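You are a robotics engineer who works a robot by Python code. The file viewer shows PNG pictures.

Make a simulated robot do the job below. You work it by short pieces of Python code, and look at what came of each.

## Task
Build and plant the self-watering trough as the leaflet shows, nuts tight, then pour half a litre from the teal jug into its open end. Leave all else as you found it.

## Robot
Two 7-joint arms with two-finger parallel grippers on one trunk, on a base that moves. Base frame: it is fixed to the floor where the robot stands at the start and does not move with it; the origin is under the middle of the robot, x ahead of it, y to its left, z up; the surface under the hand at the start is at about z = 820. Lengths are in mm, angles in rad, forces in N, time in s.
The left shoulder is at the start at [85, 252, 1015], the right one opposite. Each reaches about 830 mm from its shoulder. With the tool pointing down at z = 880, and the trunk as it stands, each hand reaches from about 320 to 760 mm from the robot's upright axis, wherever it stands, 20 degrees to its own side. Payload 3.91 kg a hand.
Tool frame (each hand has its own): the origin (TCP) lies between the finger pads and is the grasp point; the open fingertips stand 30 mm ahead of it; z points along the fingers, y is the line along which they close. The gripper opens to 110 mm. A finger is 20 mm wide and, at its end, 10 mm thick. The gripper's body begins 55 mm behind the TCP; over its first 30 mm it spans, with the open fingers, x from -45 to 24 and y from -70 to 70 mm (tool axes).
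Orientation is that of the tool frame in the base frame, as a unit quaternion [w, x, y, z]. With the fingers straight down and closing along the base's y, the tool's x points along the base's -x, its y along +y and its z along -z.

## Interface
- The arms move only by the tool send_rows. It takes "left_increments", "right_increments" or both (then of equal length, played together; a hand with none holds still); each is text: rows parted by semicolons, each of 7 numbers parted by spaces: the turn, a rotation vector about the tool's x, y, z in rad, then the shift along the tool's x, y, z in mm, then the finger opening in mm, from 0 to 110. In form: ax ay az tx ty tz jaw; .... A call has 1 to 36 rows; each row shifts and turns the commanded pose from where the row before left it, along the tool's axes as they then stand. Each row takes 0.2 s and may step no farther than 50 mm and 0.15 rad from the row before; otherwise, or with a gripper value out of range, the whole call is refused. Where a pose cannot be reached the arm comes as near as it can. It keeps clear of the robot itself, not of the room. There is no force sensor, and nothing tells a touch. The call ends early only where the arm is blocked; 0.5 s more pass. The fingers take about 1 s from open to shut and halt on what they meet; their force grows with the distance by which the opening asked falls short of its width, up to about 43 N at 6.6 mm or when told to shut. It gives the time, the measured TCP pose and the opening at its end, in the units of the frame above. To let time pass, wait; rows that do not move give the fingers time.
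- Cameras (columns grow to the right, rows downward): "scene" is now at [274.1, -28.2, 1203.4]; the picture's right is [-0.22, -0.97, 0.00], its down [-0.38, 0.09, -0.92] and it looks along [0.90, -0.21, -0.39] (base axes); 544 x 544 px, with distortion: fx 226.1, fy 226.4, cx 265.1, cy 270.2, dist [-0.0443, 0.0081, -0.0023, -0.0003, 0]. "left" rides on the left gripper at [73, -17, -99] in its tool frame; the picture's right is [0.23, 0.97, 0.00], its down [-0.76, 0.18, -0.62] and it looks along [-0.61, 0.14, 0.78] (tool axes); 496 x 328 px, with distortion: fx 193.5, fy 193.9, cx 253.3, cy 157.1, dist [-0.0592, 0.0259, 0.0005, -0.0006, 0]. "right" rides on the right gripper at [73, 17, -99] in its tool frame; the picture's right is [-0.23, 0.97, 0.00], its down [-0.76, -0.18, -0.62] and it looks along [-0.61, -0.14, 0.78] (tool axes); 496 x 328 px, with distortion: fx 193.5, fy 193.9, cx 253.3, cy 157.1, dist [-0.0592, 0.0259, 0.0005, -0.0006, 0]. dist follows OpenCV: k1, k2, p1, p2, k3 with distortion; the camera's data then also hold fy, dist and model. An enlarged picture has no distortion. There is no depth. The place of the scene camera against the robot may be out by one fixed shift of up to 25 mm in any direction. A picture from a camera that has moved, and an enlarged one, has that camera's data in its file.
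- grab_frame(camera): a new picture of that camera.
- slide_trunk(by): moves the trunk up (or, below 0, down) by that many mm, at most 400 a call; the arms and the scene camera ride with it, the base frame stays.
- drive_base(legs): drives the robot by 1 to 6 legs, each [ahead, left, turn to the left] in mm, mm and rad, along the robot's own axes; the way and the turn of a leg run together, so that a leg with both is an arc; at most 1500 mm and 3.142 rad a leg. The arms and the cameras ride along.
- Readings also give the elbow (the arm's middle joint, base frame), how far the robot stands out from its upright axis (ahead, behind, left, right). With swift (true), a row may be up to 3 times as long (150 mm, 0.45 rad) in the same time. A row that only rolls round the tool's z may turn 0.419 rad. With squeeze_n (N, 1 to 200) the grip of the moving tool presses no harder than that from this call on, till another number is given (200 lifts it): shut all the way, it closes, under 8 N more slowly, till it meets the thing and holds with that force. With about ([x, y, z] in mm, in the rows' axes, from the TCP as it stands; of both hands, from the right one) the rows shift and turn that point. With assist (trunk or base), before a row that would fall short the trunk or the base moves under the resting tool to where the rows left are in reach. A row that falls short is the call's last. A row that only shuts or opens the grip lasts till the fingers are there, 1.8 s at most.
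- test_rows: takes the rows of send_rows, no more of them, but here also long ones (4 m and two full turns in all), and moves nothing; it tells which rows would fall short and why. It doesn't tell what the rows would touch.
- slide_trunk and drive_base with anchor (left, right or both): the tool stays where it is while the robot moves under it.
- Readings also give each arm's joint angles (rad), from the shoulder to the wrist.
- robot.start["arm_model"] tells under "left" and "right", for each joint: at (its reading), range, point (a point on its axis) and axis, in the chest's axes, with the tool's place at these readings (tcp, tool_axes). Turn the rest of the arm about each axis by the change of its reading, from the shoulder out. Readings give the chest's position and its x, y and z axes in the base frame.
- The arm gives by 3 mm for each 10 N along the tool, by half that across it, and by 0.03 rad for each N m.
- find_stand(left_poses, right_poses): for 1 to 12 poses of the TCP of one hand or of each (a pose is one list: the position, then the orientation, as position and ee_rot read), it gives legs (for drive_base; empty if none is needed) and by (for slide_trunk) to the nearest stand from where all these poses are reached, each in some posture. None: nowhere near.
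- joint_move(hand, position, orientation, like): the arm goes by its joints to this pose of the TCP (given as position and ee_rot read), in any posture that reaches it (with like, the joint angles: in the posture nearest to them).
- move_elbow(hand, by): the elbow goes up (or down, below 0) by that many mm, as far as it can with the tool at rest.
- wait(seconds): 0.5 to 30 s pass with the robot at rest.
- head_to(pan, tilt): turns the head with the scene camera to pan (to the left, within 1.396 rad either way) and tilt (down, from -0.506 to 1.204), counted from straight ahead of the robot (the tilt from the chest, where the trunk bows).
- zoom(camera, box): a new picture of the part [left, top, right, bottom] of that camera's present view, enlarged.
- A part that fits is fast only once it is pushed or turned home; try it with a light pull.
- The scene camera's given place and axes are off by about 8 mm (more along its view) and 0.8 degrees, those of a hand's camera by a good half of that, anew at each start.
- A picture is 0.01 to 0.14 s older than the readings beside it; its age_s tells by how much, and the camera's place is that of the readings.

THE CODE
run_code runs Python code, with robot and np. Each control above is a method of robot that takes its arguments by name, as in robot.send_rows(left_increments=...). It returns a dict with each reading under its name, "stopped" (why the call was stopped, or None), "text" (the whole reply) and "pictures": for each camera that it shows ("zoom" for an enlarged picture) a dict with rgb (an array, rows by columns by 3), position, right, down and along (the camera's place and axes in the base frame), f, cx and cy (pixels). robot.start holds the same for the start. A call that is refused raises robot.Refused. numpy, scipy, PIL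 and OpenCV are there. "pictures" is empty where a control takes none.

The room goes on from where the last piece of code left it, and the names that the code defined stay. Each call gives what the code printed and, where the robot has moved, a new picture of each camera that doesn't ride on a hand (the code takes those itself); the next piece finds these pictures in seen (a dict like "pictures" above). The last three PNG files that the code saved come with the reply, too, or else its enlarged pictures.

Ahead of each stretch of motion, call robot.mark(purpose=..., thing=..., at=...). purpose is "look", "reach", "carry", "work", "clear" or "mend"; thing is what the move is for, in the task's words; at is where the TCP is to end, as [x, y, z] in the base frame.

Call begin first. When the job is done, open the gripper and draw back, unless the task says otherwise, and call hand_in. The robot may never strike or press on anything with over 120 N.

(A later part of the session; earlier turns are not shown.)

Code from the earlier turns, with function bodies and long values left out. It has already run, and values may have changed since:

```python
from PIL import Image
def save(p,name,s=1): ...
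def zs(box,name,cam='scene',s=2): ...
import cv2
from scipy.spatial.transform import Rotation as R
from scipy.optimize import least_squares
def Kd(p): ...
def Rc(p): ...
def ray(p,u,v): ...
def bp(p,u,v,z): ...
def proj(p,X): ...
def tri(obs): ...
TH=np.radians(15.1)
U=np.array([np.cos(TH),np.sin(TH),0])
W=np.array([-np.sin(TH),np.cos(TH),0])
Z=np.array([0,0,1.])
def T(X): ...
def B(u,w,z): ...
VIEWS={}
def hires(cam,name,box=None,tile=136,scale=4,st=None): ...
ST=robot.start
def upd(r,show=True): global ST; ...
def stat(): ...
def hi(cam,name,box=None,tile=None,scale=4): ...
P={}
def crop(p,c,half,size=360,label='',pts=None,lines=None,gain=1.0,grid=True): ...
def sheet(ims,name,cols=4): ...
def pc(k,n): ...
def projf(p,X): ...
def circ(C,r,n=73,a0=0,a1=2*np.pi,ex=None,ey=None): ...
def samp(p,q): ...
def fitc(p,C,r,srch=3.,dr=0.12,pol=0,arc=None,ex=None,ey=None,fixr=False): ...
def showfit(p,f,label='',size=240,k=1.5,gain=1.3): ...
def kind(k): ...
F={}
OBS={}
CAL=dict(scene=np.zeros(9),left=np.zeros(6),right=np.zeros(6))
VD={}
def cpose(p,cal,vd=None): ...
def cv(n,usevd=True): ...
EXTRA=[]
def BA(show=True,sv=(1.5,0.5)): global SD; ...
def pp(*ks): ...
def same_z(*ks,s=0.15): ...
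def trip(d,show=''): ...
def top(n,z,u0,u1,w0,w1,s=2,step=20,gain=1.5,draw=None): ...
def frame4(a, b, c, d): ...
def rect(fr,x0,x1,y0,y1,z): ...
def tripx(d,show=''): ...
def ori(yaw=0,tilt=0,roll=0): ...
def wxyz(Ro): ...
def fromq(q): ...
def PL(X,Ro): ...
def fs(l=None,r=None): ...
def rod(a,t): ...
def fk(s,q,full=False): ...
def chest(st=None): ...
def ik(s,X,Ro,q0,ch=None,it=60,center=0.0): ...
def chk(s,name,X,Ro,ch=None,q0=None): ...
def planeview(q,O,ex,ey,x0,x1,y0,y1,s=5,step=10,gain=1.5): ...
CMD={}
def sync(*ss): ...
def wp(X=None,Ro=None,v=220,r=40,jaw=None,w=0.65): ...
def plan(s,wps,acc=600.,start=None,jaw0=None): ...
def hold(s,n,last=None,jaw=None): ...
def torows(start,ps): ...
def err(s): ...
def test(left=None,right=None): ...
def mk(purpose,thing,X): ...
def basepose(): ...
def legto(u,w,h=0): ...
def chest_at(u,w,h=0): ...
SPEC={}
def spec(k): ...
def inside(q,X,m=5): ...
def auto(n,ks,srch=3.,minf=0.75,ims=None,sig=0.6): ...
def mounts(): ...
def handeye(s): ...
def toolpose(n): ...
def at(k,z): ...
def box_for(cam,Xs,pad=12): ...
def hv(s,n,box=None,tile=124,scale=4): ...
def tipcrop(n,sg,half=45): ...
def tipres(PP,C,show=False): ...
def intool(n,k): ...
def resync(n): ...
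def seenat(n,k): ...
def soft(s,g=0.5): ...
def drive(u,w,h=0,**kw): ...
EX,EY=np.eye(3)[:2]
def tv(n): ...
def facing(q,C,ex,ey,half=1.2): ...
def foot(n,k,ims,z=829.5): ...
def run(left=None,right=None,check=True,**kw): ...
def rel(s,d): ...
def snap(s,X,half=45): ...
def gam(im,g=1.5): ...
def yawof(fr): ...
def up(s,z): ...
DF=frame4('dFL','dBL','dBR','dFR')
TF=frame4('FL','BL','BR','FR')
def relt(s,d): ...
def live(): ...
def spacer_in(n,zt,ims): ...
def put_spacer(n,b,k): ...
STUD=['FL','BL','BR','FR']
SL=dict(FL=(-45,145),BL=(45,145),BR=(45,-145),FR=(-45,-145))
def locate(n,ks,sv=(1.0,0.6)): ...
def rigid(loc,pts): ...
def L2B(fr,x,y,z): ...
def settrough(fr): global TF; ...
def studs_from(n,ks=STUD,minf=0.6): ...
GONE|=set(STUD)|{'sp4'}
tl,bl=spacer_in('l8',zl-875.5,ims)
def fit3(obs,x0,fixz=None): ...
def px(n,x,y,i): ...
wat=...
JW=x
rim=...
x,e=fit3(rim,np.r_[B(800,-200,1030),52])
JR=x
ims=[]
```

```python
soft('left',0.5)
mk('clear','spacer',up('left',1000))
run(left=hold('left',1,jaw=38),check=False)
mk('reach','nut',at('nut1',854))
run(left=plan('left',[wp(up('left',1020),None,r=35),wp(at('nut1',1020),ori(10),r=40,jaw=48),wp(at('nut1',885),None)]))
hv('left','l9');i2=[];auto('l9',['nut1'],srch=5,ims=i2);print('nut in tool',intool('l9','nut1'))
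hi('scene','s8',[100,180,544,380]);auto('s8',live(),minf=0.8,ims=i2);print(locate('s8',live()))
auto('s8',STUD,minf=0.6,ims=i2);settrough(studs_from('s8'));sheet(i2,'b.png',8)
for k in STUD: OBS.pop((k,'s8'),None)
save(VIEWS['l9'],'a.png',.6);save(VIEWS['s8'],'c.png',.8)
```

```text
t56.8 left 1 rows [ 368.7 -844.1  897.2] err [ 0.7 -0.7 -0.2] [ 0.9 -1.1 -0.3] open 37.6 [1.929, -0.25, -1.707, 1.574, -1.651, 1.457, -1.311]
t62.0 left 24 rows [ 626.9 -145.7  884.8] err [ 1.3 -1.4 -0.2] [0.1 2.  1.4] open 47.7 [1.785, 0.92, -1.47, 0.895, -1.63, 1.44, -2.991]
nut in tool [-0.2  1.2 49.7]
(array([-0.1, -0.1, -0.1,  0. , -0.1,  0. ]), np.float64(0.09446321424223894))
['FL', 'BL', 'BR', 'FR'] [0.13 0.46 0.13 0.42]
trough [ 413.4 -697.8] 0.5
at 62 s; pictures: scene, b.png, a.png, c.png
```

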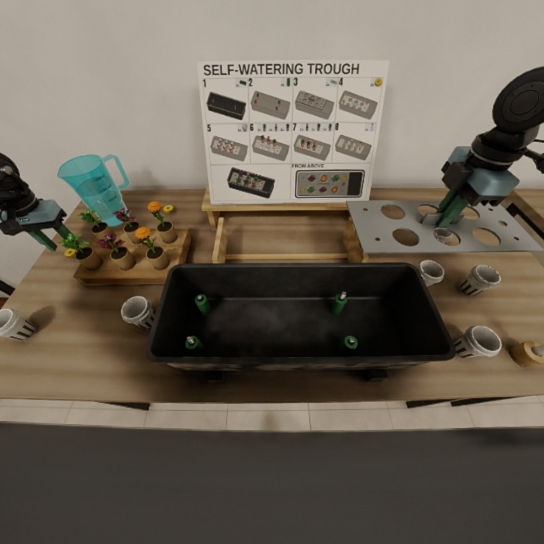

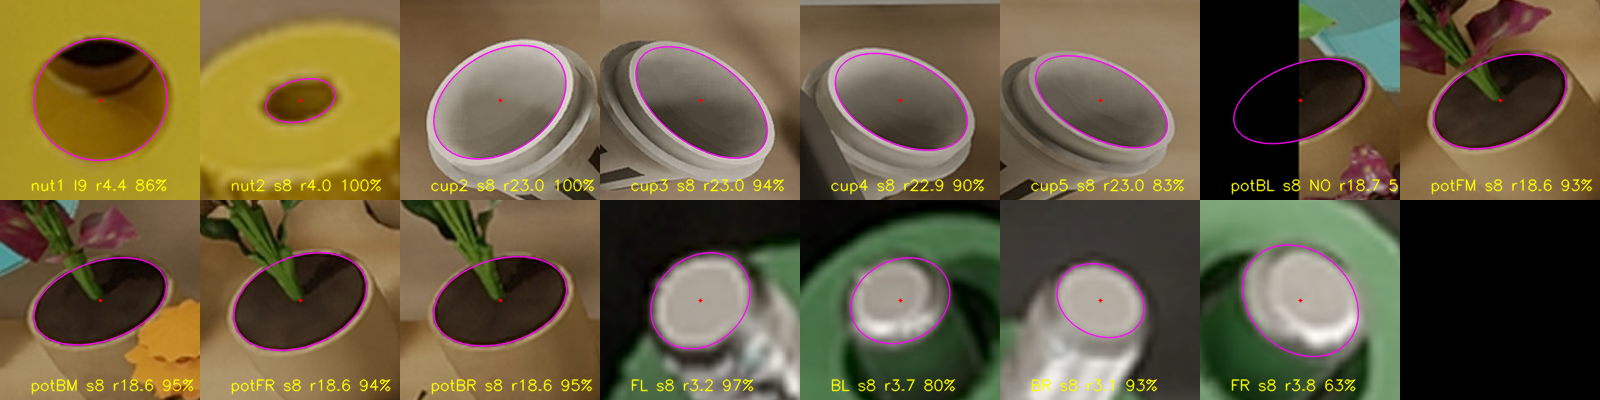

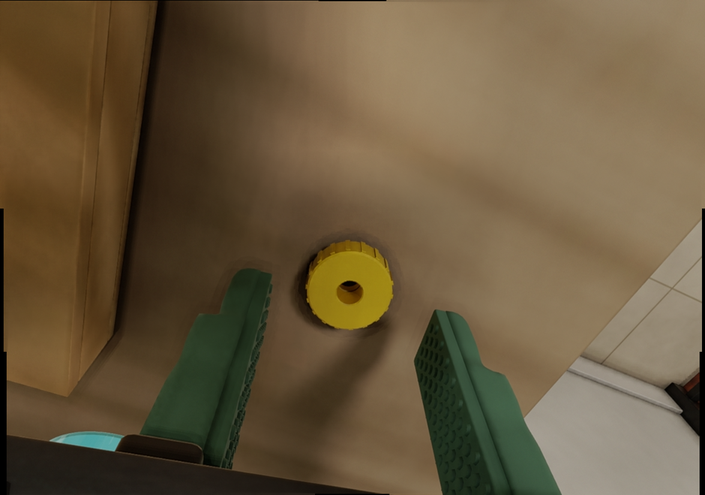

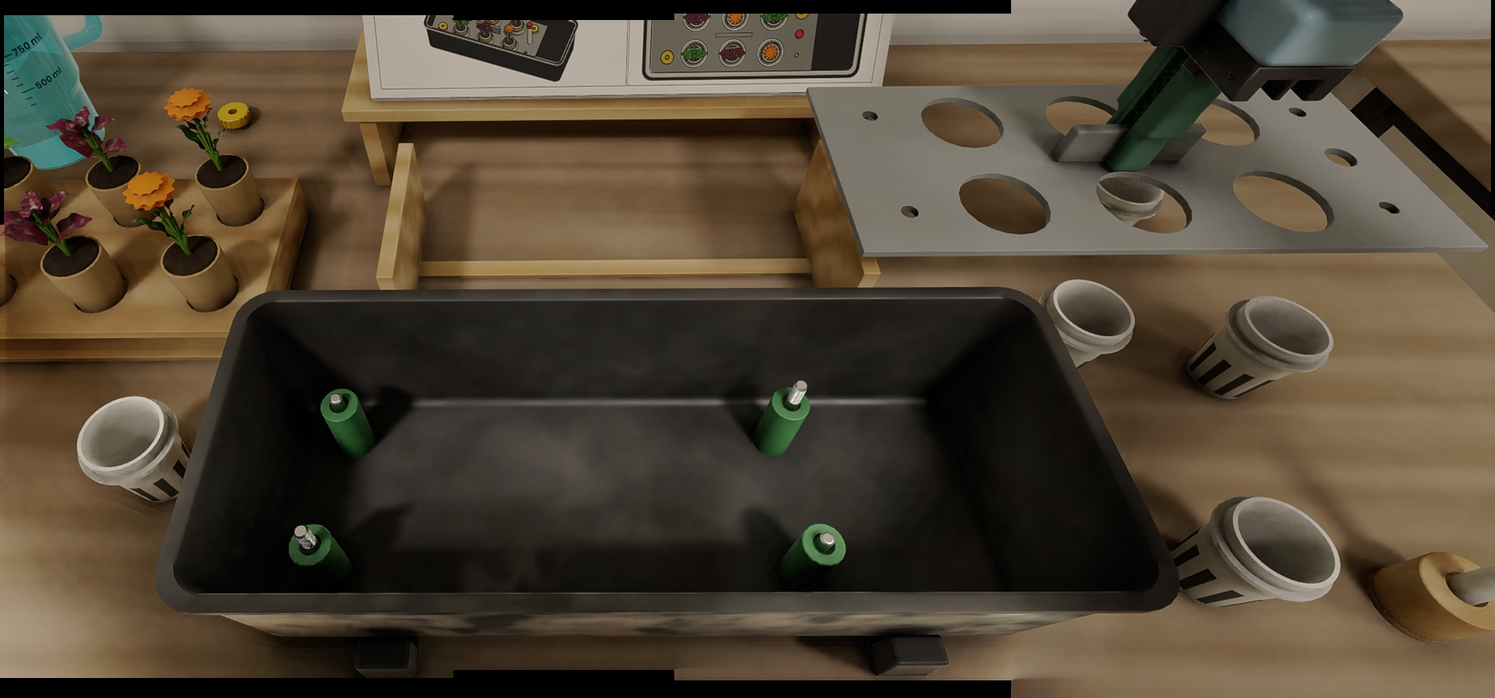

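```python
DL=dict(dFL=(-45,145),dBL=(45,145),dBR=(45,-145),dFR=(-45,-145),dG=(0,-145),hFL=(-38,85),hFM=(-38,0),hFR=(-38,-85),hBL=(38,85),hBM=(38,0),hBR=(38,-85))
print({k:np.round([(P[k]-DF[0])@DF[1],(P[k]-DF[0])@DF[2]],1) for k in DL})
def deckfit(obs,O0,R0_,ims=None,srch=4,fixplane=False):
    """obs: {view dict name: (q, keys, minf)}; deck frame origin at centre of top face"""
    O,Rd=np.array(O0,float),R0_
    for it in range(2):
        data=[];M=Rd.as_matrix()
        for n,(q,ks,minf) in obs.items():
            for k in ks:
                C=O+Rd.apply([*DL[k],0]);f=fitc(q,C,srch=srch if it==0 else 1.5,ex=M[:,0],ey=M[:,1],fixr=k[0]=='h',**spec(k))
                if f['frac']>=minf: data.append((q,k,f['uv'],0.5 if k[0]=='d' else 1.0))
                if it==1 and ims is not None: ims.append(showfit(q,f,k+' '+n+('' if f['frac']>=minf else ' NO'),size=200))
        def res(x):
            Rr=Rd*R.from_rotvec(x[3:]*1e-3)
            return np.r_[np.concatenate([(projf(q,O+x[:3]+Rr.apply([*DL[k],0]))-uv)/sg for q,k,uv,sg in data]),x[2]/(0.01 if fixplane else 2),x[3:5]/(0.01 if fixplane else 20)]
        s=least_squares(res,np.zeros(6),loss='soft_l1',f_scale=2);O=O+s.x[:3];Rd=Rd*R.from_rotvec(s.x[3:]*1e-3)
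    print('deck fit rms %.2f'%np.sqrt((s.fun**2).mean()),'sd',np.sqrt(np.diag(np.linalg.inv(s.jac.T@s.jac))))
    return O,Rd
def rot_t(Rd): return T((Rd*R.from_rotvec([0,0,-TH])).as_rotvec())*1000
Xr,Rr=np.array(ST['right_position']),fromq(ST['right_ee_rot'])
Rtd=R.from_matrix(np.array([[0,-1,0],[-1,0,0],[0,0,-1.]]))   # deck axes in the tool frame
ims=[];O,Rd=deckfit({'s8':(cv('s8'),['dFL','dBL','dBR','dFR','dG','hFL','hFR','hBL'],0.7)},Xr+Rr.apply([0,0,32.6]),Rr*Rtd,ims)
print(T(O),rot_t(Rd),'in tool',Rr.inv().apply(O-Xr),((Rr*Rtd).inv()*Rd).as_rotvec()*1000)
O6,R6=deckfit({'r6':(tv('r6'),['hFM','hBM'],0.3)},[0,0,32.6],Rtd,ims,fixplane=True);print(O6,(Rtd.inv()*R6).as_rotvec()*1000)
q=tv('r6');sheet(ims,'a.png',6)
Ls=[(projf(q,O6+R6.apply(np.c_[np.full(30,x),np.linspace(-100,100,30),np.zeros(30)])),(255,0,255)) for x in(-78,78)]+[(projf(q,circ(O6+R6.apply([*DL[k],0]),26,ex=EX,ey=EY)),(255,0,255)) for k in DL if k[0]=='h']
sheet([crop(q,(1020,420),760,1500,lines=Ls)[330:1170]],'b.png')
```

```text
{'dFL': array([-44.9, 144.9]), 'dBL': array([ 44.9, 144.9]), 'dBR': array([  45. , -144.8]), 'dFR': array([ -45. , -144.9]), 'dG': array([   0.1, -144.9]), 'hFL': array([-38.,  85.]), 'hFM': array([-38.2,   0. ]), 'hFR': array([-38., -85.]), 'hBL': array([37.9, 84.9]), 'hBM': array([36.4,  1.8]), 'hBR': array([ 38., -85.])}
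deck fit rms 0.17 sd [0.8 0.4 0.6 1.7 2.8 1.7]
[  590.6 -1050.7   970.6] [ 0.   2.4 13.6] in tool [ 0.2 -0.8 32.2] [-0.4 -0.4  0.5]
deck fit rms 1.28 sd [0.2 0.3 0.  0.  0.  4.4]
[ 0.4  0.2 32.6] [-0.  -0.  -0.5]
at 62 s; pictures: a.png, b.png
```

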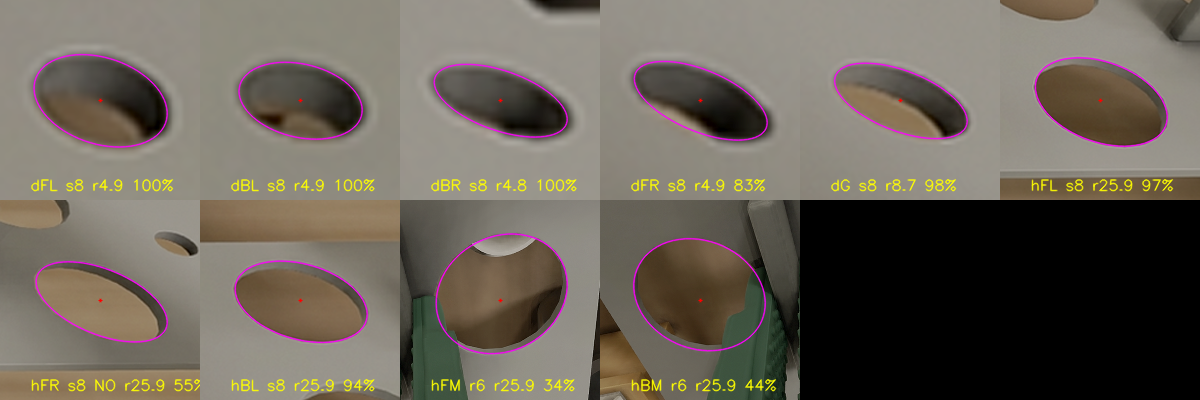

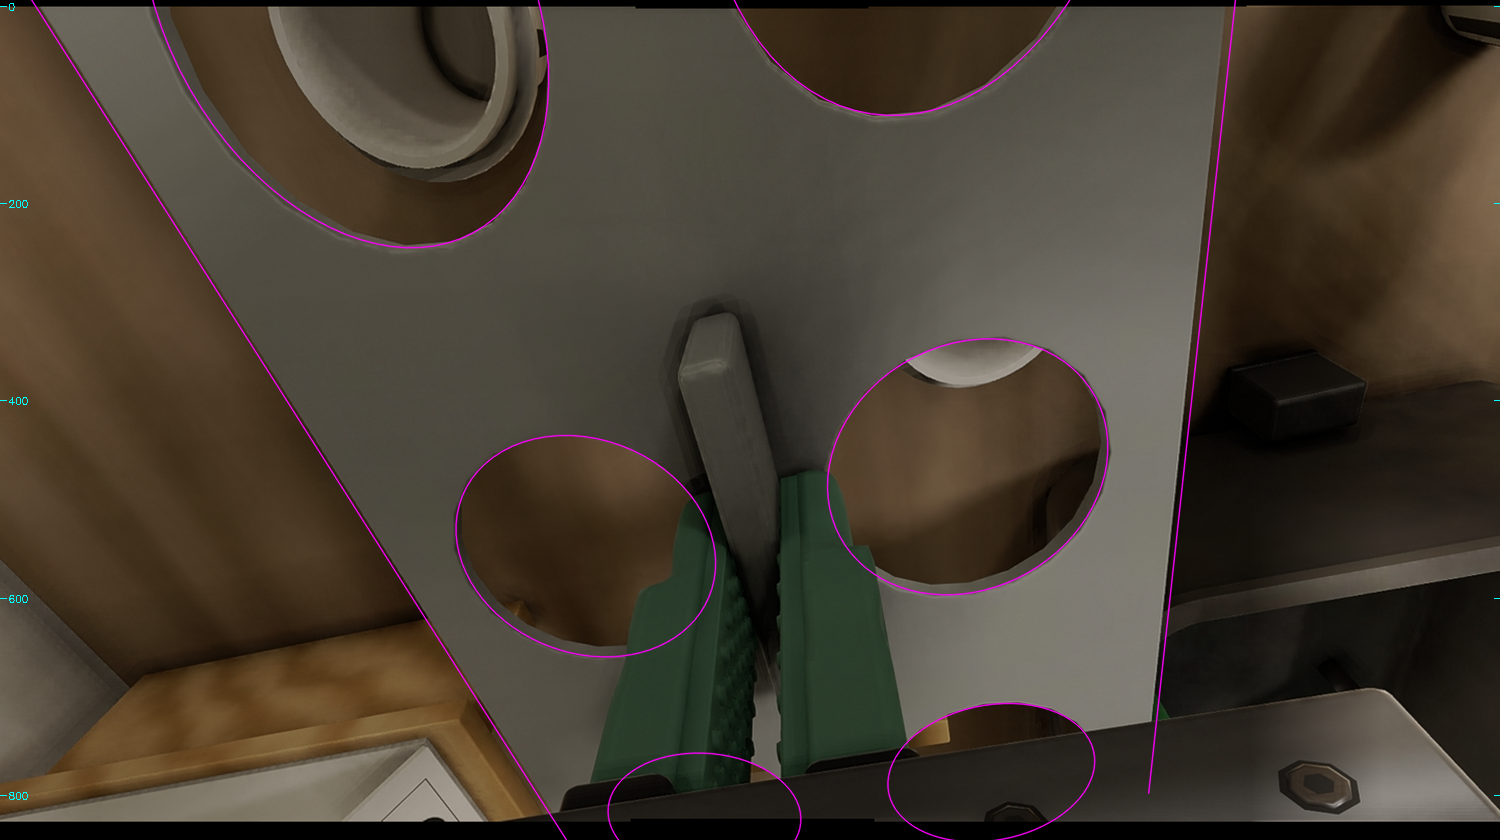

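```python
soft('right',0.5);soft('left',0.6)
Rk=ori(90+yawof(TF))
mk('carry','deck',TF[0]+Z*923)
run(right=plan('right',[wp(TF[0]+Z*1005,Rk,v=180,r=14),wp(TF[0]+Z*949,None,v=70)],acc=400),
    left=plan('left',[wp(relt('left',[-0.2,1.2,30.4]),ori(16),v=50)]))
hi('scene','s9',[100,230,544,380]);i2=[];auto('s9',live(),minf=0.8,ims=i2);print(locate('s9',live()))
Xr,Rr=np.array(ST['right_position']),fromq(ST['right_ee_rot'])
ims=[];O,Rd=deckfit({'s9':(cv('s9'),list(DL),0.7)},Xr+Rr.apply([0,0,32.4]),Rr*Rtd,ims)
print(T(O),rot_t(Rd),'trough',T(TF[0]),np.radians(yawof(TF))*1000)
sheet(ims,'b.png',6);save(VIEWS['s9'],'a.png',.8)
```

```text
t65.9 left 17 rows [ 626.4 -140.9  854.4] err [ 0.1  3.1 -0.1] [4.  0.  0.1] open 47.7 [1.752, 0.902, -1.47, 0.855, -1.627, 1.391, -2.915]
t65.9 right 17 rows [ 412.5 -699.   951. ] err [-1.  -1.1  2. ] [0.4 2.8 4.3] open 7.1 [2.077, 0.302, -1.682, 2.03, 1.593, -1.457, 0.14]
(array([-0.2, -0.1, -0.1,  0.1, -0.1,  0. ]), np.float64(0.07513630278349254))
deck fit rms 0.10 sd [0.1 0.2 0.2 3.3 4.3 1.5]
[ 411.9 -698.2  918.8] [-0.9  1.5 13.4] trough [ 413.4 -697.8    0. ] 8.714557008100725
at 66 s; pictures: scene, b.png, a.png
```

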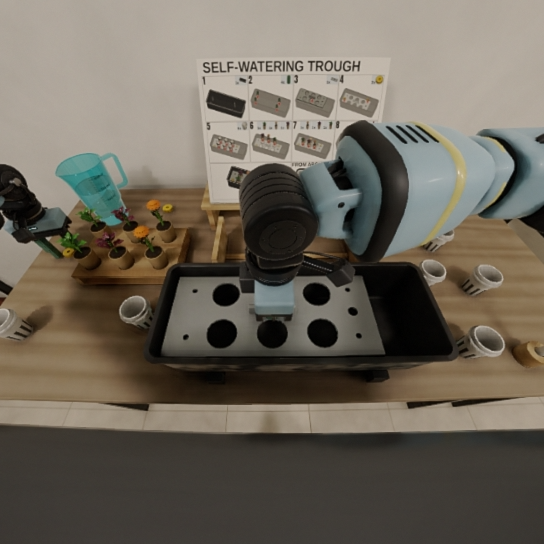

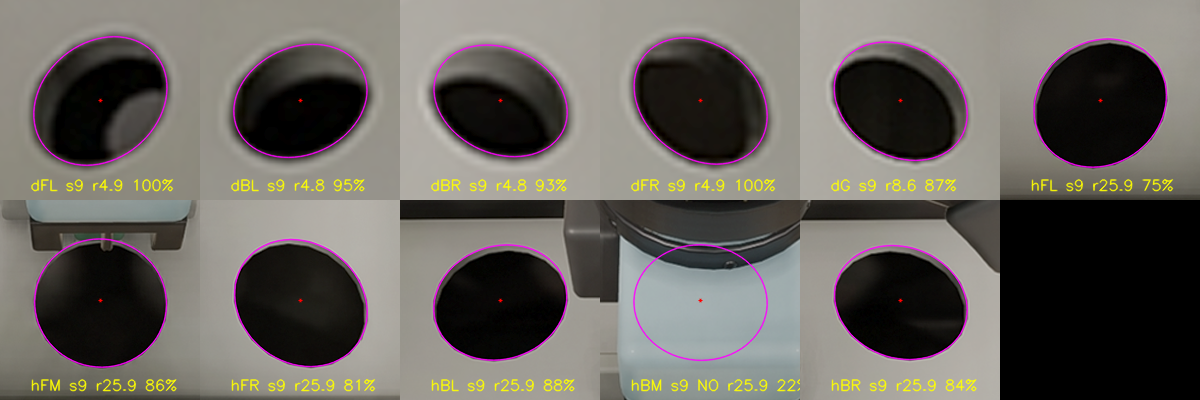

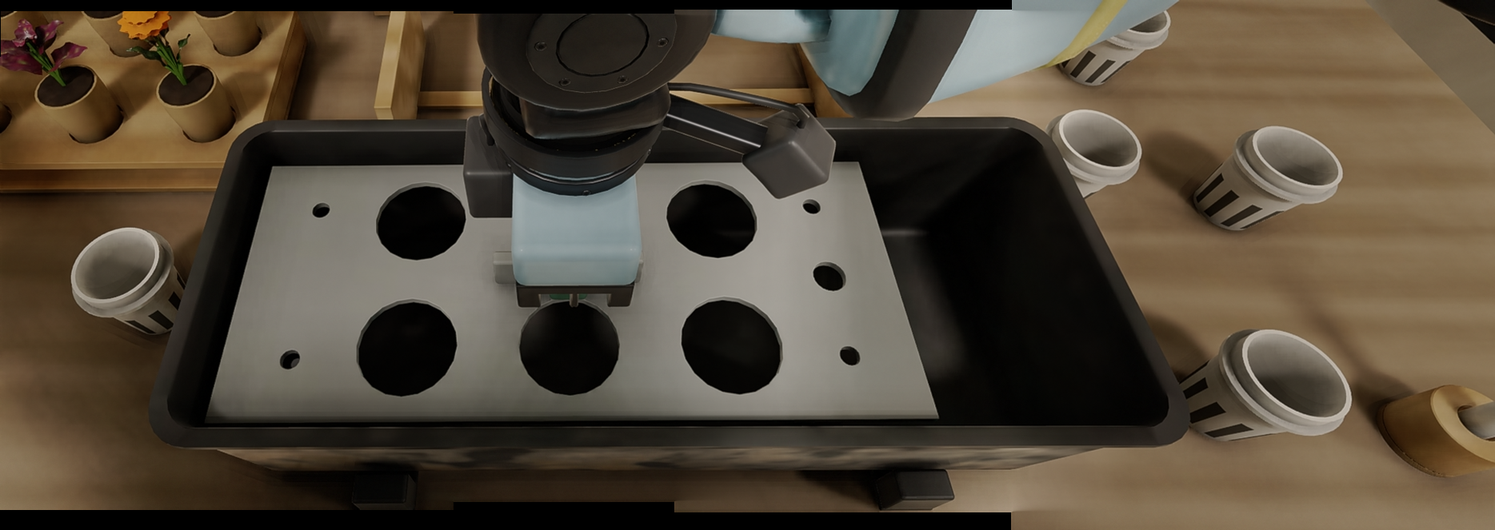

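```python
hv('left','l10',[180,60,340,200]);q=tv('l10');f=fitc(q,[0,0,19.5],4.35,srch=5,dr=.05,pol=-1,ex=EX,ey=EY);print('nut in tool',f['C'],f['r'],f['frac'])
d=TF[0]-O;d[2]=0;dy=np.radians(yawof(TF))-rot_t(Rd)[2]*1e-3
Rk=R.from_rotvec([0,0,dy])*CMD['right'][1]
mk('carry','deck',TF[0]+Z*923)
pl=plan('left',[wp(relt('left',[f['C'][0],f['C'][1],0]),v=20)]) if np.hypot(*f['C'][:2])>1 else None
run(right=plan('right',[wp(rel('right',d-Z*4),Rk,v=20,r=1),wp(rel('right',d-Z*13.5),None,v=15)]),left=pl)
def szoom(X,half):
    g=robot.grab_frame(camera='scene')['pictures']['scene'];uv=proj(g,X)[0];c=np.clip(uv,half,544-half)
    return robot.zoom(camera='scene',box=[int(c[0]-half),int(c[1]-half),int(c[0]+half),int(c[1]+half)])['pictures']['zoom']['rgb']
sheet([gam(szoom(L2B(TF,0,145,905),42)),gam(szoom(L2B(TF,0,-145,905),42))],'a.png')
```

```text
nut in tool [ 1.  -1.8 19.5] 4.369458703866255 0.8194444444444444
t67.2 left 5 rows [ 624.7 -143.   854.6] err [-1.1  3.   0.1] [ 4.  -2.   0.1] open 47.7 [1.751, 0.908, -1.47, 0.871, -1.628, 1.391, -2.904]
t67.2 right 5 rows [ 414.6 -699.   937. ] err [-0.3 -1.5  1.5] [-0.9  4.4  3.4] open 7.1 [2.051, 0.302, -1.703, 2.016, 1.564, -1.443, 0.134]
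at 67 s; pictures: scene, a.png
```

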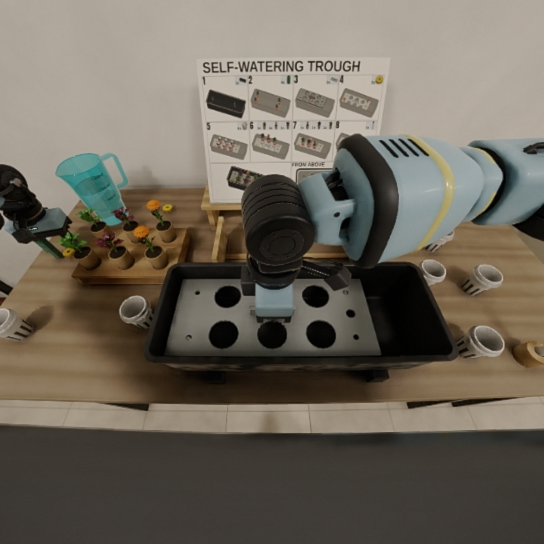

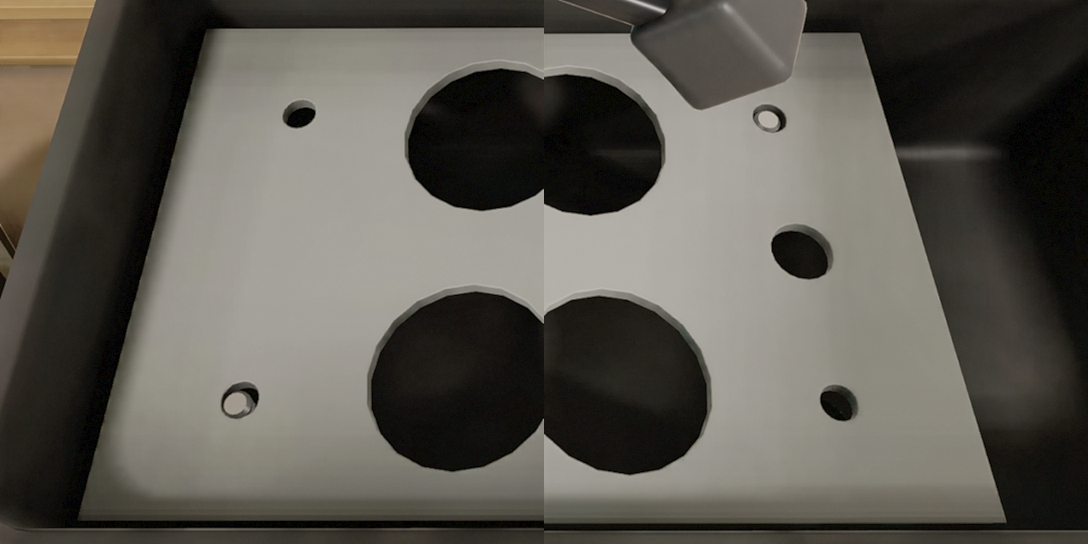

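```python
mk('carry','deck',TF[0]+Z*922)
pr=plan('right',[wp(rel('right',B(-0.3,0,-16.5)),v=20)])
run(right=pr,left=hold('left',len(pr),jaw=0),squeeze_n=200);zl=ST['left_position'][2]
hi('scene','s10',[100,230,544,380]);auto('s10',live(),minf=0.8);print(locate('s10',live()))
Xr,Rr=np.array(ST['right_position']),fromq(ST['right_ee_rot'])
O,Rd=deckfit({'s10':(cv('s10'),[k for k in DL if k[0]=='h' or k=='dG'],0.7)},Xr+Rr.apply([0,0,32.4]),Rr*Rtd)
print(T(O),rot_t(Rd))
sheet([gam(szoom(L2B(TF,0,145,890),42)),gam(szoom(L2B(TF,0,-145,890),42))],'a.png')
```

```text
t68.7 left 5 rows [ 625.3 -142.9  854.5] err [-0.5  3.1  0. ] [ 4.  -2.   0.1] open 27.8 [1.751, 0.906, -1.47, 0.867, -1.628, 1.391, -2.906]
t68.7 right 5 rows [ 414.3 -697.8  921.8] err [-0.3 -0.3  2.8] [2.  4.  0.6] open 7.1 [2.025, 0.297, -1.726, 2.011, 1.522, -1.426, 0.141]
(array([-0.1, -0. , -0.1, -0. , -0.1,  0. ]), np.float64(0.08983550699599002))
deck fit rms 0.08 sd [ 0.4  0.2  0.8  7.1 11.   3.1]
[ 414.8 -697.6  889.1] [-1.   5.   6.6]
at 69 s; pictures: scene, a.png
```

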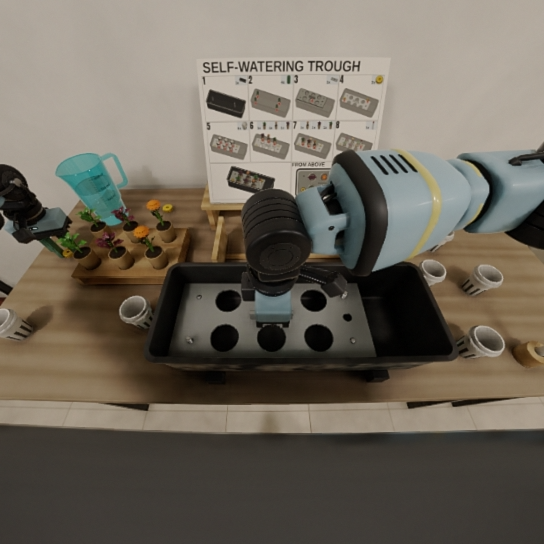

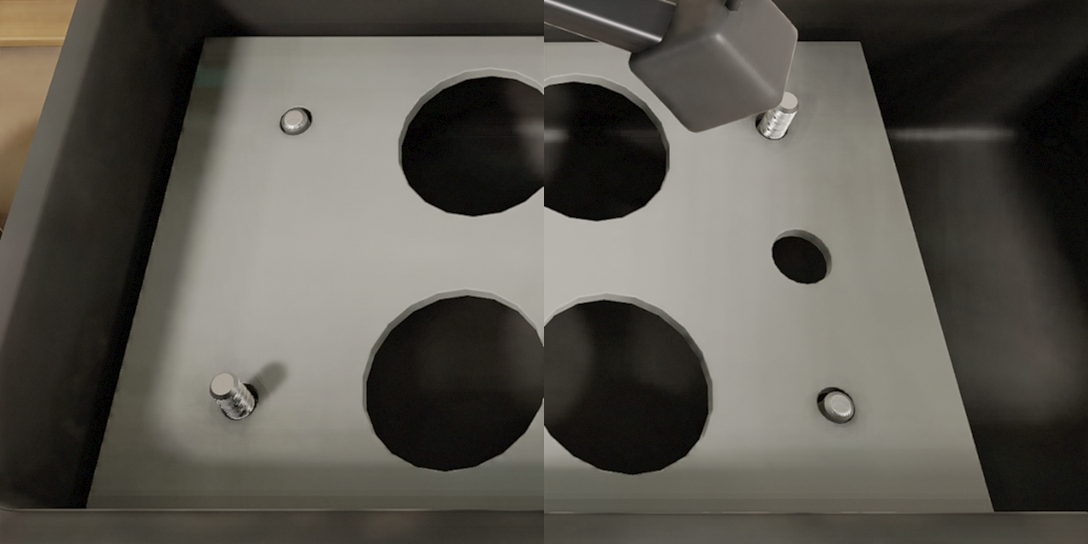

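```python
soft('right',0.6);soft('left',0.8);GONE.add('nut1')
mk('clear','deck',up('right',1010))
run(right=hold('right',1,jaw=30),check=False)
mk('carry','nut',at('FL',941))
A_=up('left',1030);B_=at('FL',1030)
pl=plan('left',[wp(A_,ori(50),r=35,w=0.72),wp((A_+B_)/2,ori(140),r=30,w=0.72),wp(B_,ori(228),r=20,w=0.72),wp(at('FL',982),ori(244),w=0.72)])
pr=plan('right',[wp(up('right',1015),None,r=30),wp(at('cup4',1015),ori(0),jaw=72)])
print(test(pl,pr))
run(left=pl,right=pr)
hv('left','l11',[0,0,496,200]);save(VIEWS['l11'],'a.png',.7)
```

```text
t69.2 right 1 rows [ 414.3 -697.9  921.8] err [-0.2 -0.2  1.1] [ 0.4 -1.2  0.3] open 30.4 [2.025, 0.297, -1.726, 2.012, 1.522, -1.426, 0.141]
every row is in reach
t75.6 left 30 rows [ 368.1 -552.3  984.6] err [1.  1.  2.6] [-1.8 -0.8 -3.9] open 27.8 [2.072, 0.682, -1.548, 2.393, -1.497, 1.576, 2.826]
t75.6 right 30 rows [  534.  -1061.6  1015.7] err [2.1 0.1 0.7] [2.5 3.7 1.3] open 72.0 [2.246, 1.126, -1.716, 1.77, 1.688, -1.616, 0.639]
at 76 s; pictures: scene, a.png
```

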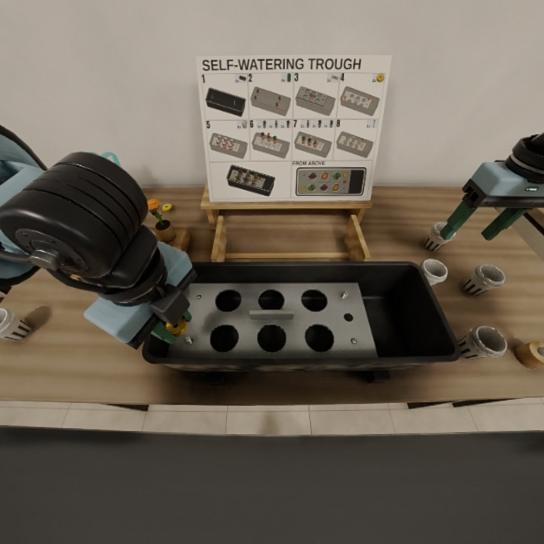

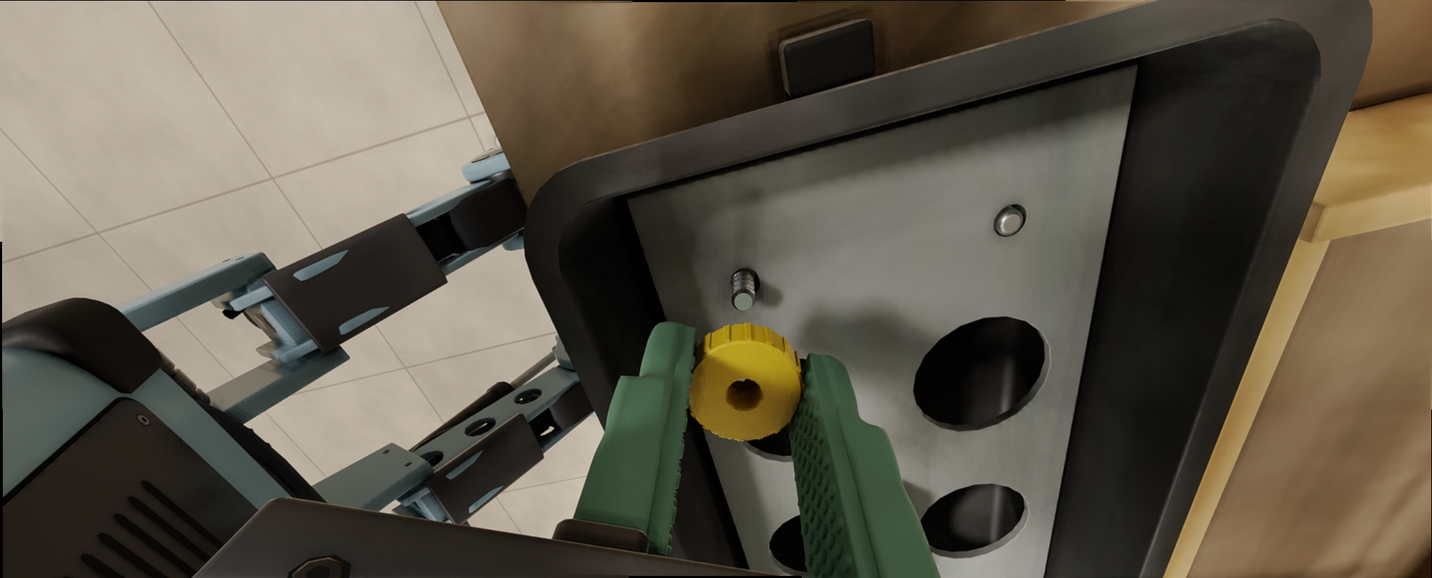

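```python
hi('scene','s11',[100,230,544,380]);i2=[];auto('s11',live(),minf=0.8,ims=i2);print(locate('s11',live()))
DF1=(O*[1,1,0],np.cos(0.0075)*U+np.sin(0.0075)*W,-np.sin(0.0075)*U+np.cos(0.0075)*W)
HOLES=['hFL','hFM','hFR','hBL','hBM','hBR']
def newset(tag,fr_t,fr_d,zd=889.3):
    ks=[]
    for k in STUD: P[k+tag]=L2B(fr_t,*SL[k],P[k][2]);SPEC[k+tag]=spec(k);ks.append(k+tag)
    for k in HOLES+['dG']: P[k+tag]=L2B(fr_d,*DL[k],zd);SPEC[k+tag]=spec(k);ks.append(k+tag)
    GONE.update(ks);return ks
K1=newset('1',TF,DF1)
auto('s11',K1,minf=0.7,ims=i2);auto('l11',['FL1','BL1','hBL1','hBM1'],minf=0.6,ims=i2)
sheet(i2,'a.png',8)
EXTRA.append(lambda PP,C:[(PP[k+'1'][2]-PP[k][2])/0.1 for k in STUD if k+'1' in PP])
EXTRA.append(same_z('hBL1','hBM1'))
BA(False,sv=(1.0,0.6));print(CAL['left'],VD['l11']);pp('FL','FL1','BL1','hBL1','hBM1')
def nut_in(n,zt,ims=None):
    q=tv(n);f=fitc(q,[0,0,zt],4.37,srch=4,dr=.05,pol=-1,ex=EX,ey=EY)
    g=fitc(q,f['C'],14.6,srch=1,dr=.04,pol=0,ex=EX,ey=EY)
    if ims is not None: ims+=[showfit(q,f,'nut',400),showfit(q,g,'nut',400)]
    np.set_printoptions(precision=2);print('nut',f['C'],round(f['r'],3),g['C'],round(g['r'],2));np.set_printoptions(precision=1);return f['C']
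ims=[];nt=nut_in('l11',zl-834.7,ims);sheet(ims,'b.png')
X,Ro=toolpose('l11');print('nut top',T(X+Ro.apply(nt)),'stud',T(seenat('l11','FL1')),'tool tilt',T(Ro.apply([0,0,1000]))[:2])
q=cv('s11');c=X+Ro.apply(nt);sheet([crop(q,projf(q,c-Z*25),90,700,lines=[(projf(q,circ(c,14.6)),(255,0,255)),(projf(q,circ(c,4.4)),(255,0,255)),(projf(q,circ(P['FL1'],3.1)),(0,255,255))])],'c.png')
```

```text
(array([-0.1, -0.1,  0.1,  0. , -0. ,  0. ]), np.float64(0.09551626641944778))
[ 1.6 -6.3 -4.1 -2.9  0.1  4.8] [-0.3 -0.   0.   0.1 -0.5  0.2]
FL [ 366.1 -554.3  906.3] [0.3 0.3 0.6]
FL1 [ 368.  -552.8  906.3] [0.4 0.5 0.6]
BL1 [ 457.2 -552.5  890.8] 
hBL1 [ 452.2 -612.3  889.3] 
hBM1 [ 452.8 -697.3  889.3] 
nut [-0.28 -0.04 19.8 ] 4.634 [ 0.23 -0.15 19.8 ] 14.54
nut top [ 367.6 -552.7  964.7] stud [ 368.  -552.8  906.3] tool tilt [ 1.1 -2.4]
at 76 s; pictures: a.png, b.png, c.png
```

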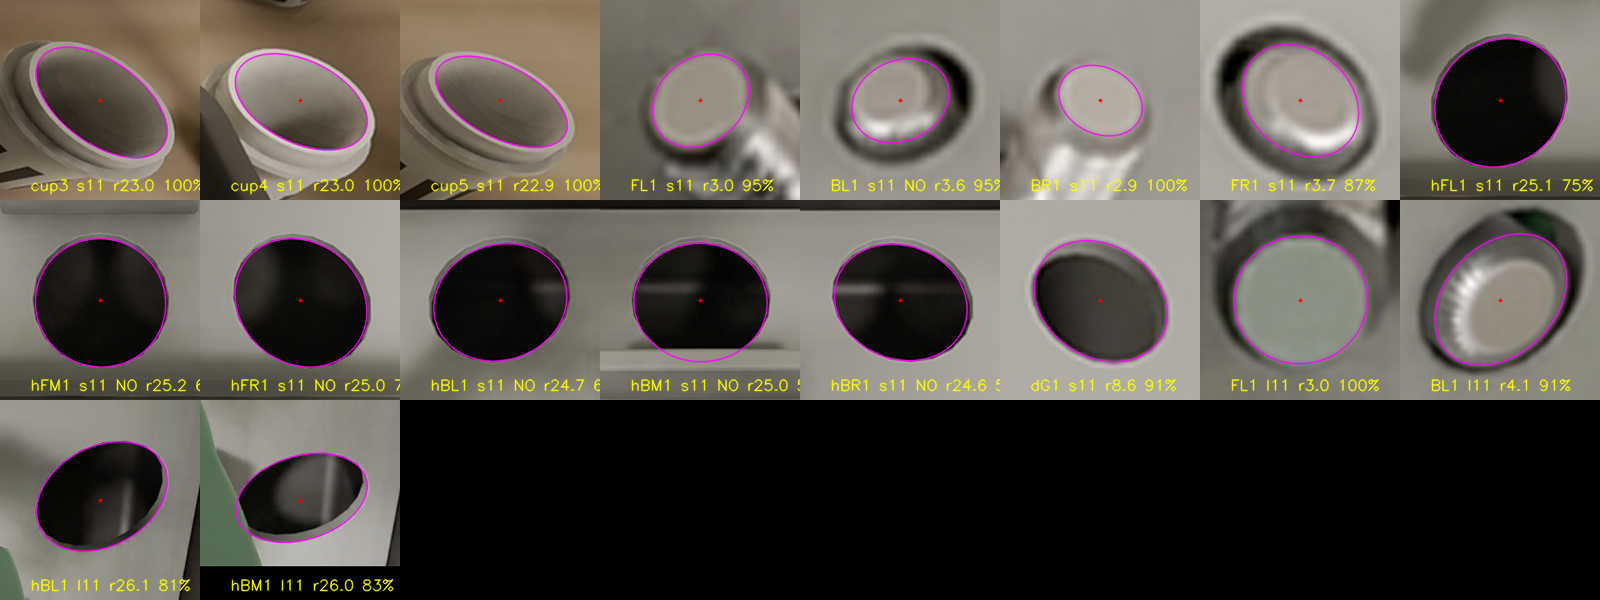

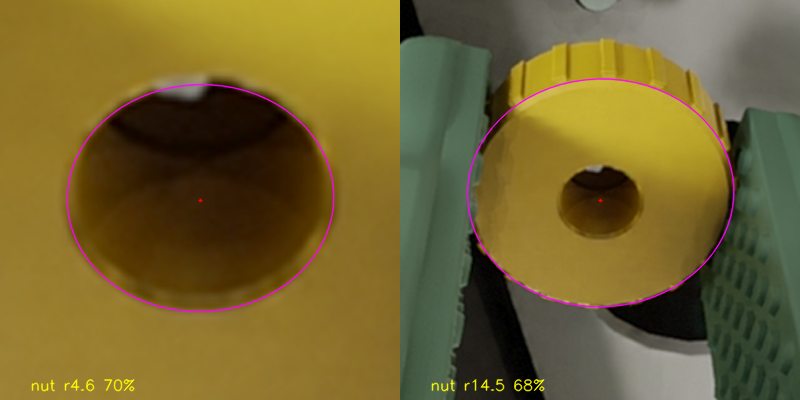

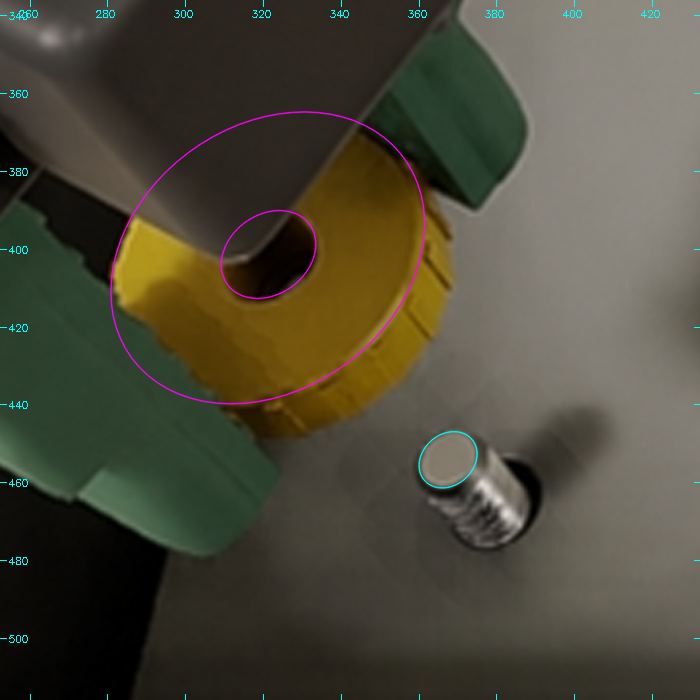

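```python
for k in('BL1','hBL1','hBM1'): P[k]=seenat('l11',k)
nt=np.array([0.1,-0.07,19.8])
X,Ro=toolpose('l11');d=P['FL1']-(X+Ro.apply(nt+[0,0,15]));print(T(d))
mk('carry','nut',at('FL',941))
run(left=plan('left',[wp(rel('left',d+Z*3),v=60)]))
def nutcheck(n,ks,stud,nt,s='left'):
    hv(s,n,[150,0,496,200] if s=='left' else [0,0,350,200]);i2=[];auto(n,ks,minf=0.5,ims=i2,sig=0.8)
    q=cv(n,False);print({k:T(bp(q,*OBS[k,n][0],P[k][2])-P[k])[:2] for k in ks if (k,n) in OBS});print(locate(n,ks,sv=(1.0,1.0)))
    X,Ro=toolpose(n);d=P[stud]-(X+Ro.apply(nt+[0,0,15]));np.set_printoptions(precision=2);print('to stud',T(d),'tilt',T(Ro.apply([0,0,1000]))[:2]);np.set_printoptions(precision=1)
    sheet(i2,'b.png',8);save(VIEWS[n],'a.png',.7)
    for k in ks: OBS.pop((k,n),None)
    return d
d=nutcheck('l12',['BL1','hBL1','hBM1'],'FL1',nt)
Image.fromarray(gam(szoom(P['FL1'],30))).save('c.png')
```

```text
[  0.3  -0.4 -43.4]
t76.7 left 4 rows [ 368.  -553.9  942.7] err [ 0.6 -0.2  1.1] [-3.6 -1.7 -5.2] open 27.8 [1.988, 0.677, -1.616, 2.393, -1.632, 1.541, 2.829]
{'hBL1': array([-0.1,  1.7])}
(array([-0.2, -0.1, -0.1,  0.1, -0.9,  0.7]), np.float64(0.4270491060984648))
to stud [ 0.19  1.33 -2.45] tilt [ 0.79 -3.36]
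at 77 s; pictures: scene, b.png, a.png, c.png
```

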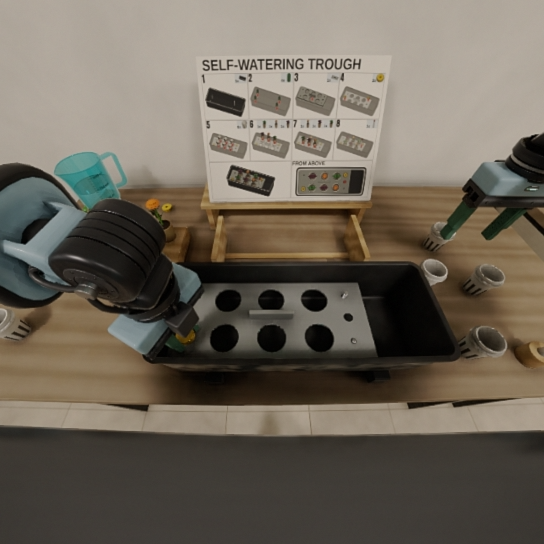

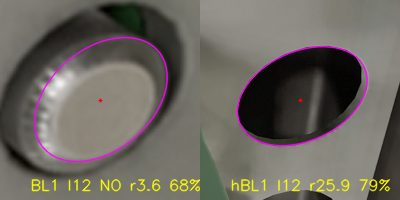

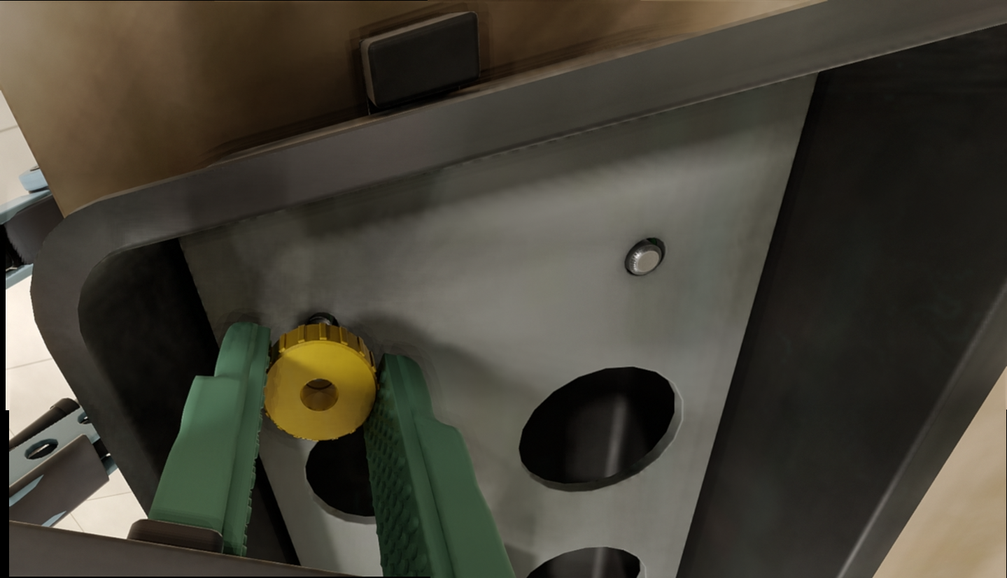

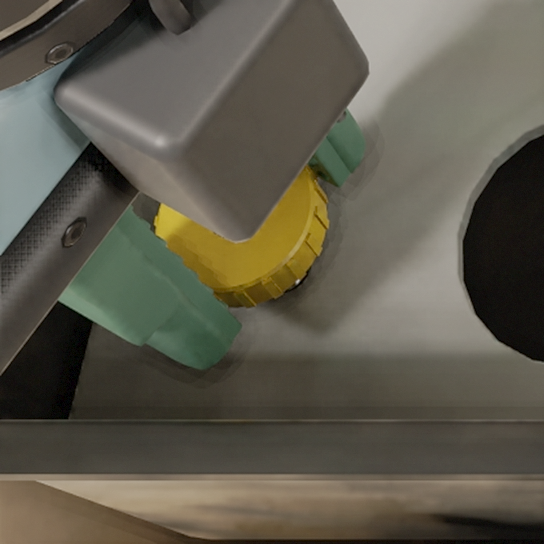

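```python
def arcfit(n,C,r,half=1.3,pol=-1,srch=2.5,ims=None,lab=''):
    q=cv(n);f=fitc(q,C,r,srch=srch,pol=pol,arc=facing(q,C,U,W,half) if half else None,fixr=True)
    if ims is not None: ims.append(showfit(q,f,lab+' '+n,300,k=2))
    return f
ims=[];LM={}
for k,C,r,half,pol in(('dFL1',at('FL1',889.3),4.95,1.3,-1),('dBL1',at('BL1',889.3),4.95,1.5,-1),('BLt1',at('BL1',891.8),3.0,None,1)):
    P[k]=arcfit('l11',C,r,half,pol,ims=ims,lab=k)['C'];GONE.add(k)
    f=arcfit('l12',P[k],r,1.0 if k=='dFL1' else half,pol,ims=ims,lab=k);OBS[k,'l12']=(f['uv'],0.8);print(k,T(f['C']-P[k]))
OBS['hBL1','l12']=(F['hBL1','l12']['uv'],1.0)
print(locate('l12',['dFL1','dBL1','BLt1','hBL1'],sv=(1.0,1.0)))
X,Ro=toolpose('l12');d=P['FL1']-(X+Ro.apply(nt+[0,0,15]));np.set_printoptions(precision=2);print('to stud',T(d),T(P['dFL1']-P['FL1']));np.set_printoptions(precision=1)
for k in['dFL1','dBL1','BLt1','hBL1']: OBS.pop((k,'l12'))
sheet(ims,'a.png',4)
```

```text
dFL1 [ 0.4 -0.4  0. ]
dBL1 [-0.1 -0.2  0. ]
BLt1 [ 0.2 -0.3  0. ]
(array([-0.2, -0.1, -0.2, -0.4, -0.6,  1.1]), np.float64(0.46305835521669203))
to stud [ 0.49  0.85 -2.92] [  0.85   0.25 -16.99]
at 77 s; pictures: a.png
```

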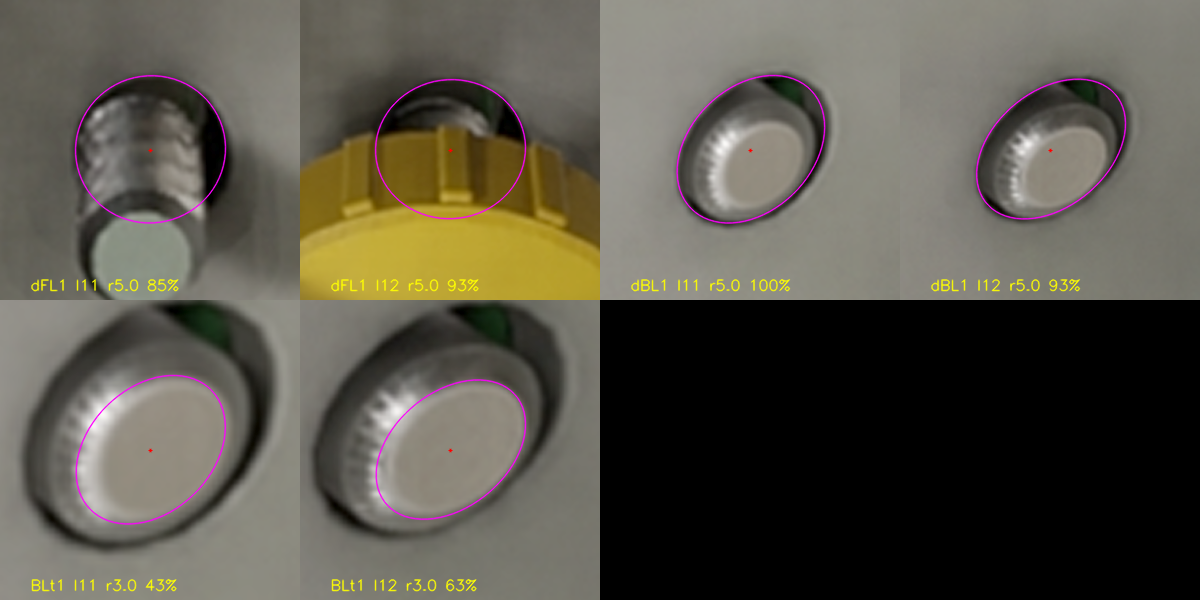

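```python
mk('carry','nut',at('FL',937))
dd=B(0.4,0.85,0)
run(left=plan('left',[wp(rel('left',dd-Z*1.0),v=10,r=0.5),wp(rel('left',dd-Z*7),v=12)]))
def nutdepth(n,s='left',ks=('dBL1','BLt1','hBL1')):
    hv(s,n,[150,0,496,200]);ims=[]
    for k,r,half,pol in(('dBL1',4.95,1.5,-1),('BLt1',3.0,None,1),('hBL1',25.95,None,-1)):
        f=arcfit(n,P[k],r,half,pol,srch=4,ims=ims,lab=k)
        if f['frac']>0.55: OBS[k,n]=(f['uv'],0.8)
    print(locate(n,ks,sv=(1.0,1.0)))
    for k in ks: OBS.pop((k,n),None)
    X,Ro=toolpose(n);c=nut_in(n,19.8,ims);print('nut top',T(X+Ro.apply(nt)),'stud',T(P['FL1']));sheet([cv2.resize(i,(300,300)) for i in ims],'a.png',5)
nutdepth('l13')
```

```text
t77.7 left 4 rows [ 368.5 -553.1  935.7] err [ 0.7 -0.3  1.1] [-4.5  0.2 -5.2] open 27.8 [1.97, 0.677, -1.628, 2.389, -1.656, 1.536, 2.826]
(array([-0.2, -0.1,  0. ,  0.4, -0.5,  0.7]), np.float64(0.3991346808898701))
nut [-0.15 -0.12 19.8 ] 4.728 [-0.1  -0.19 19.8 ] 14.02
nut top [ 368.1 -553.4  916.8] stud [ 368.  -552.8  906.3]
at 78 s; pictures: scene, a.png
```

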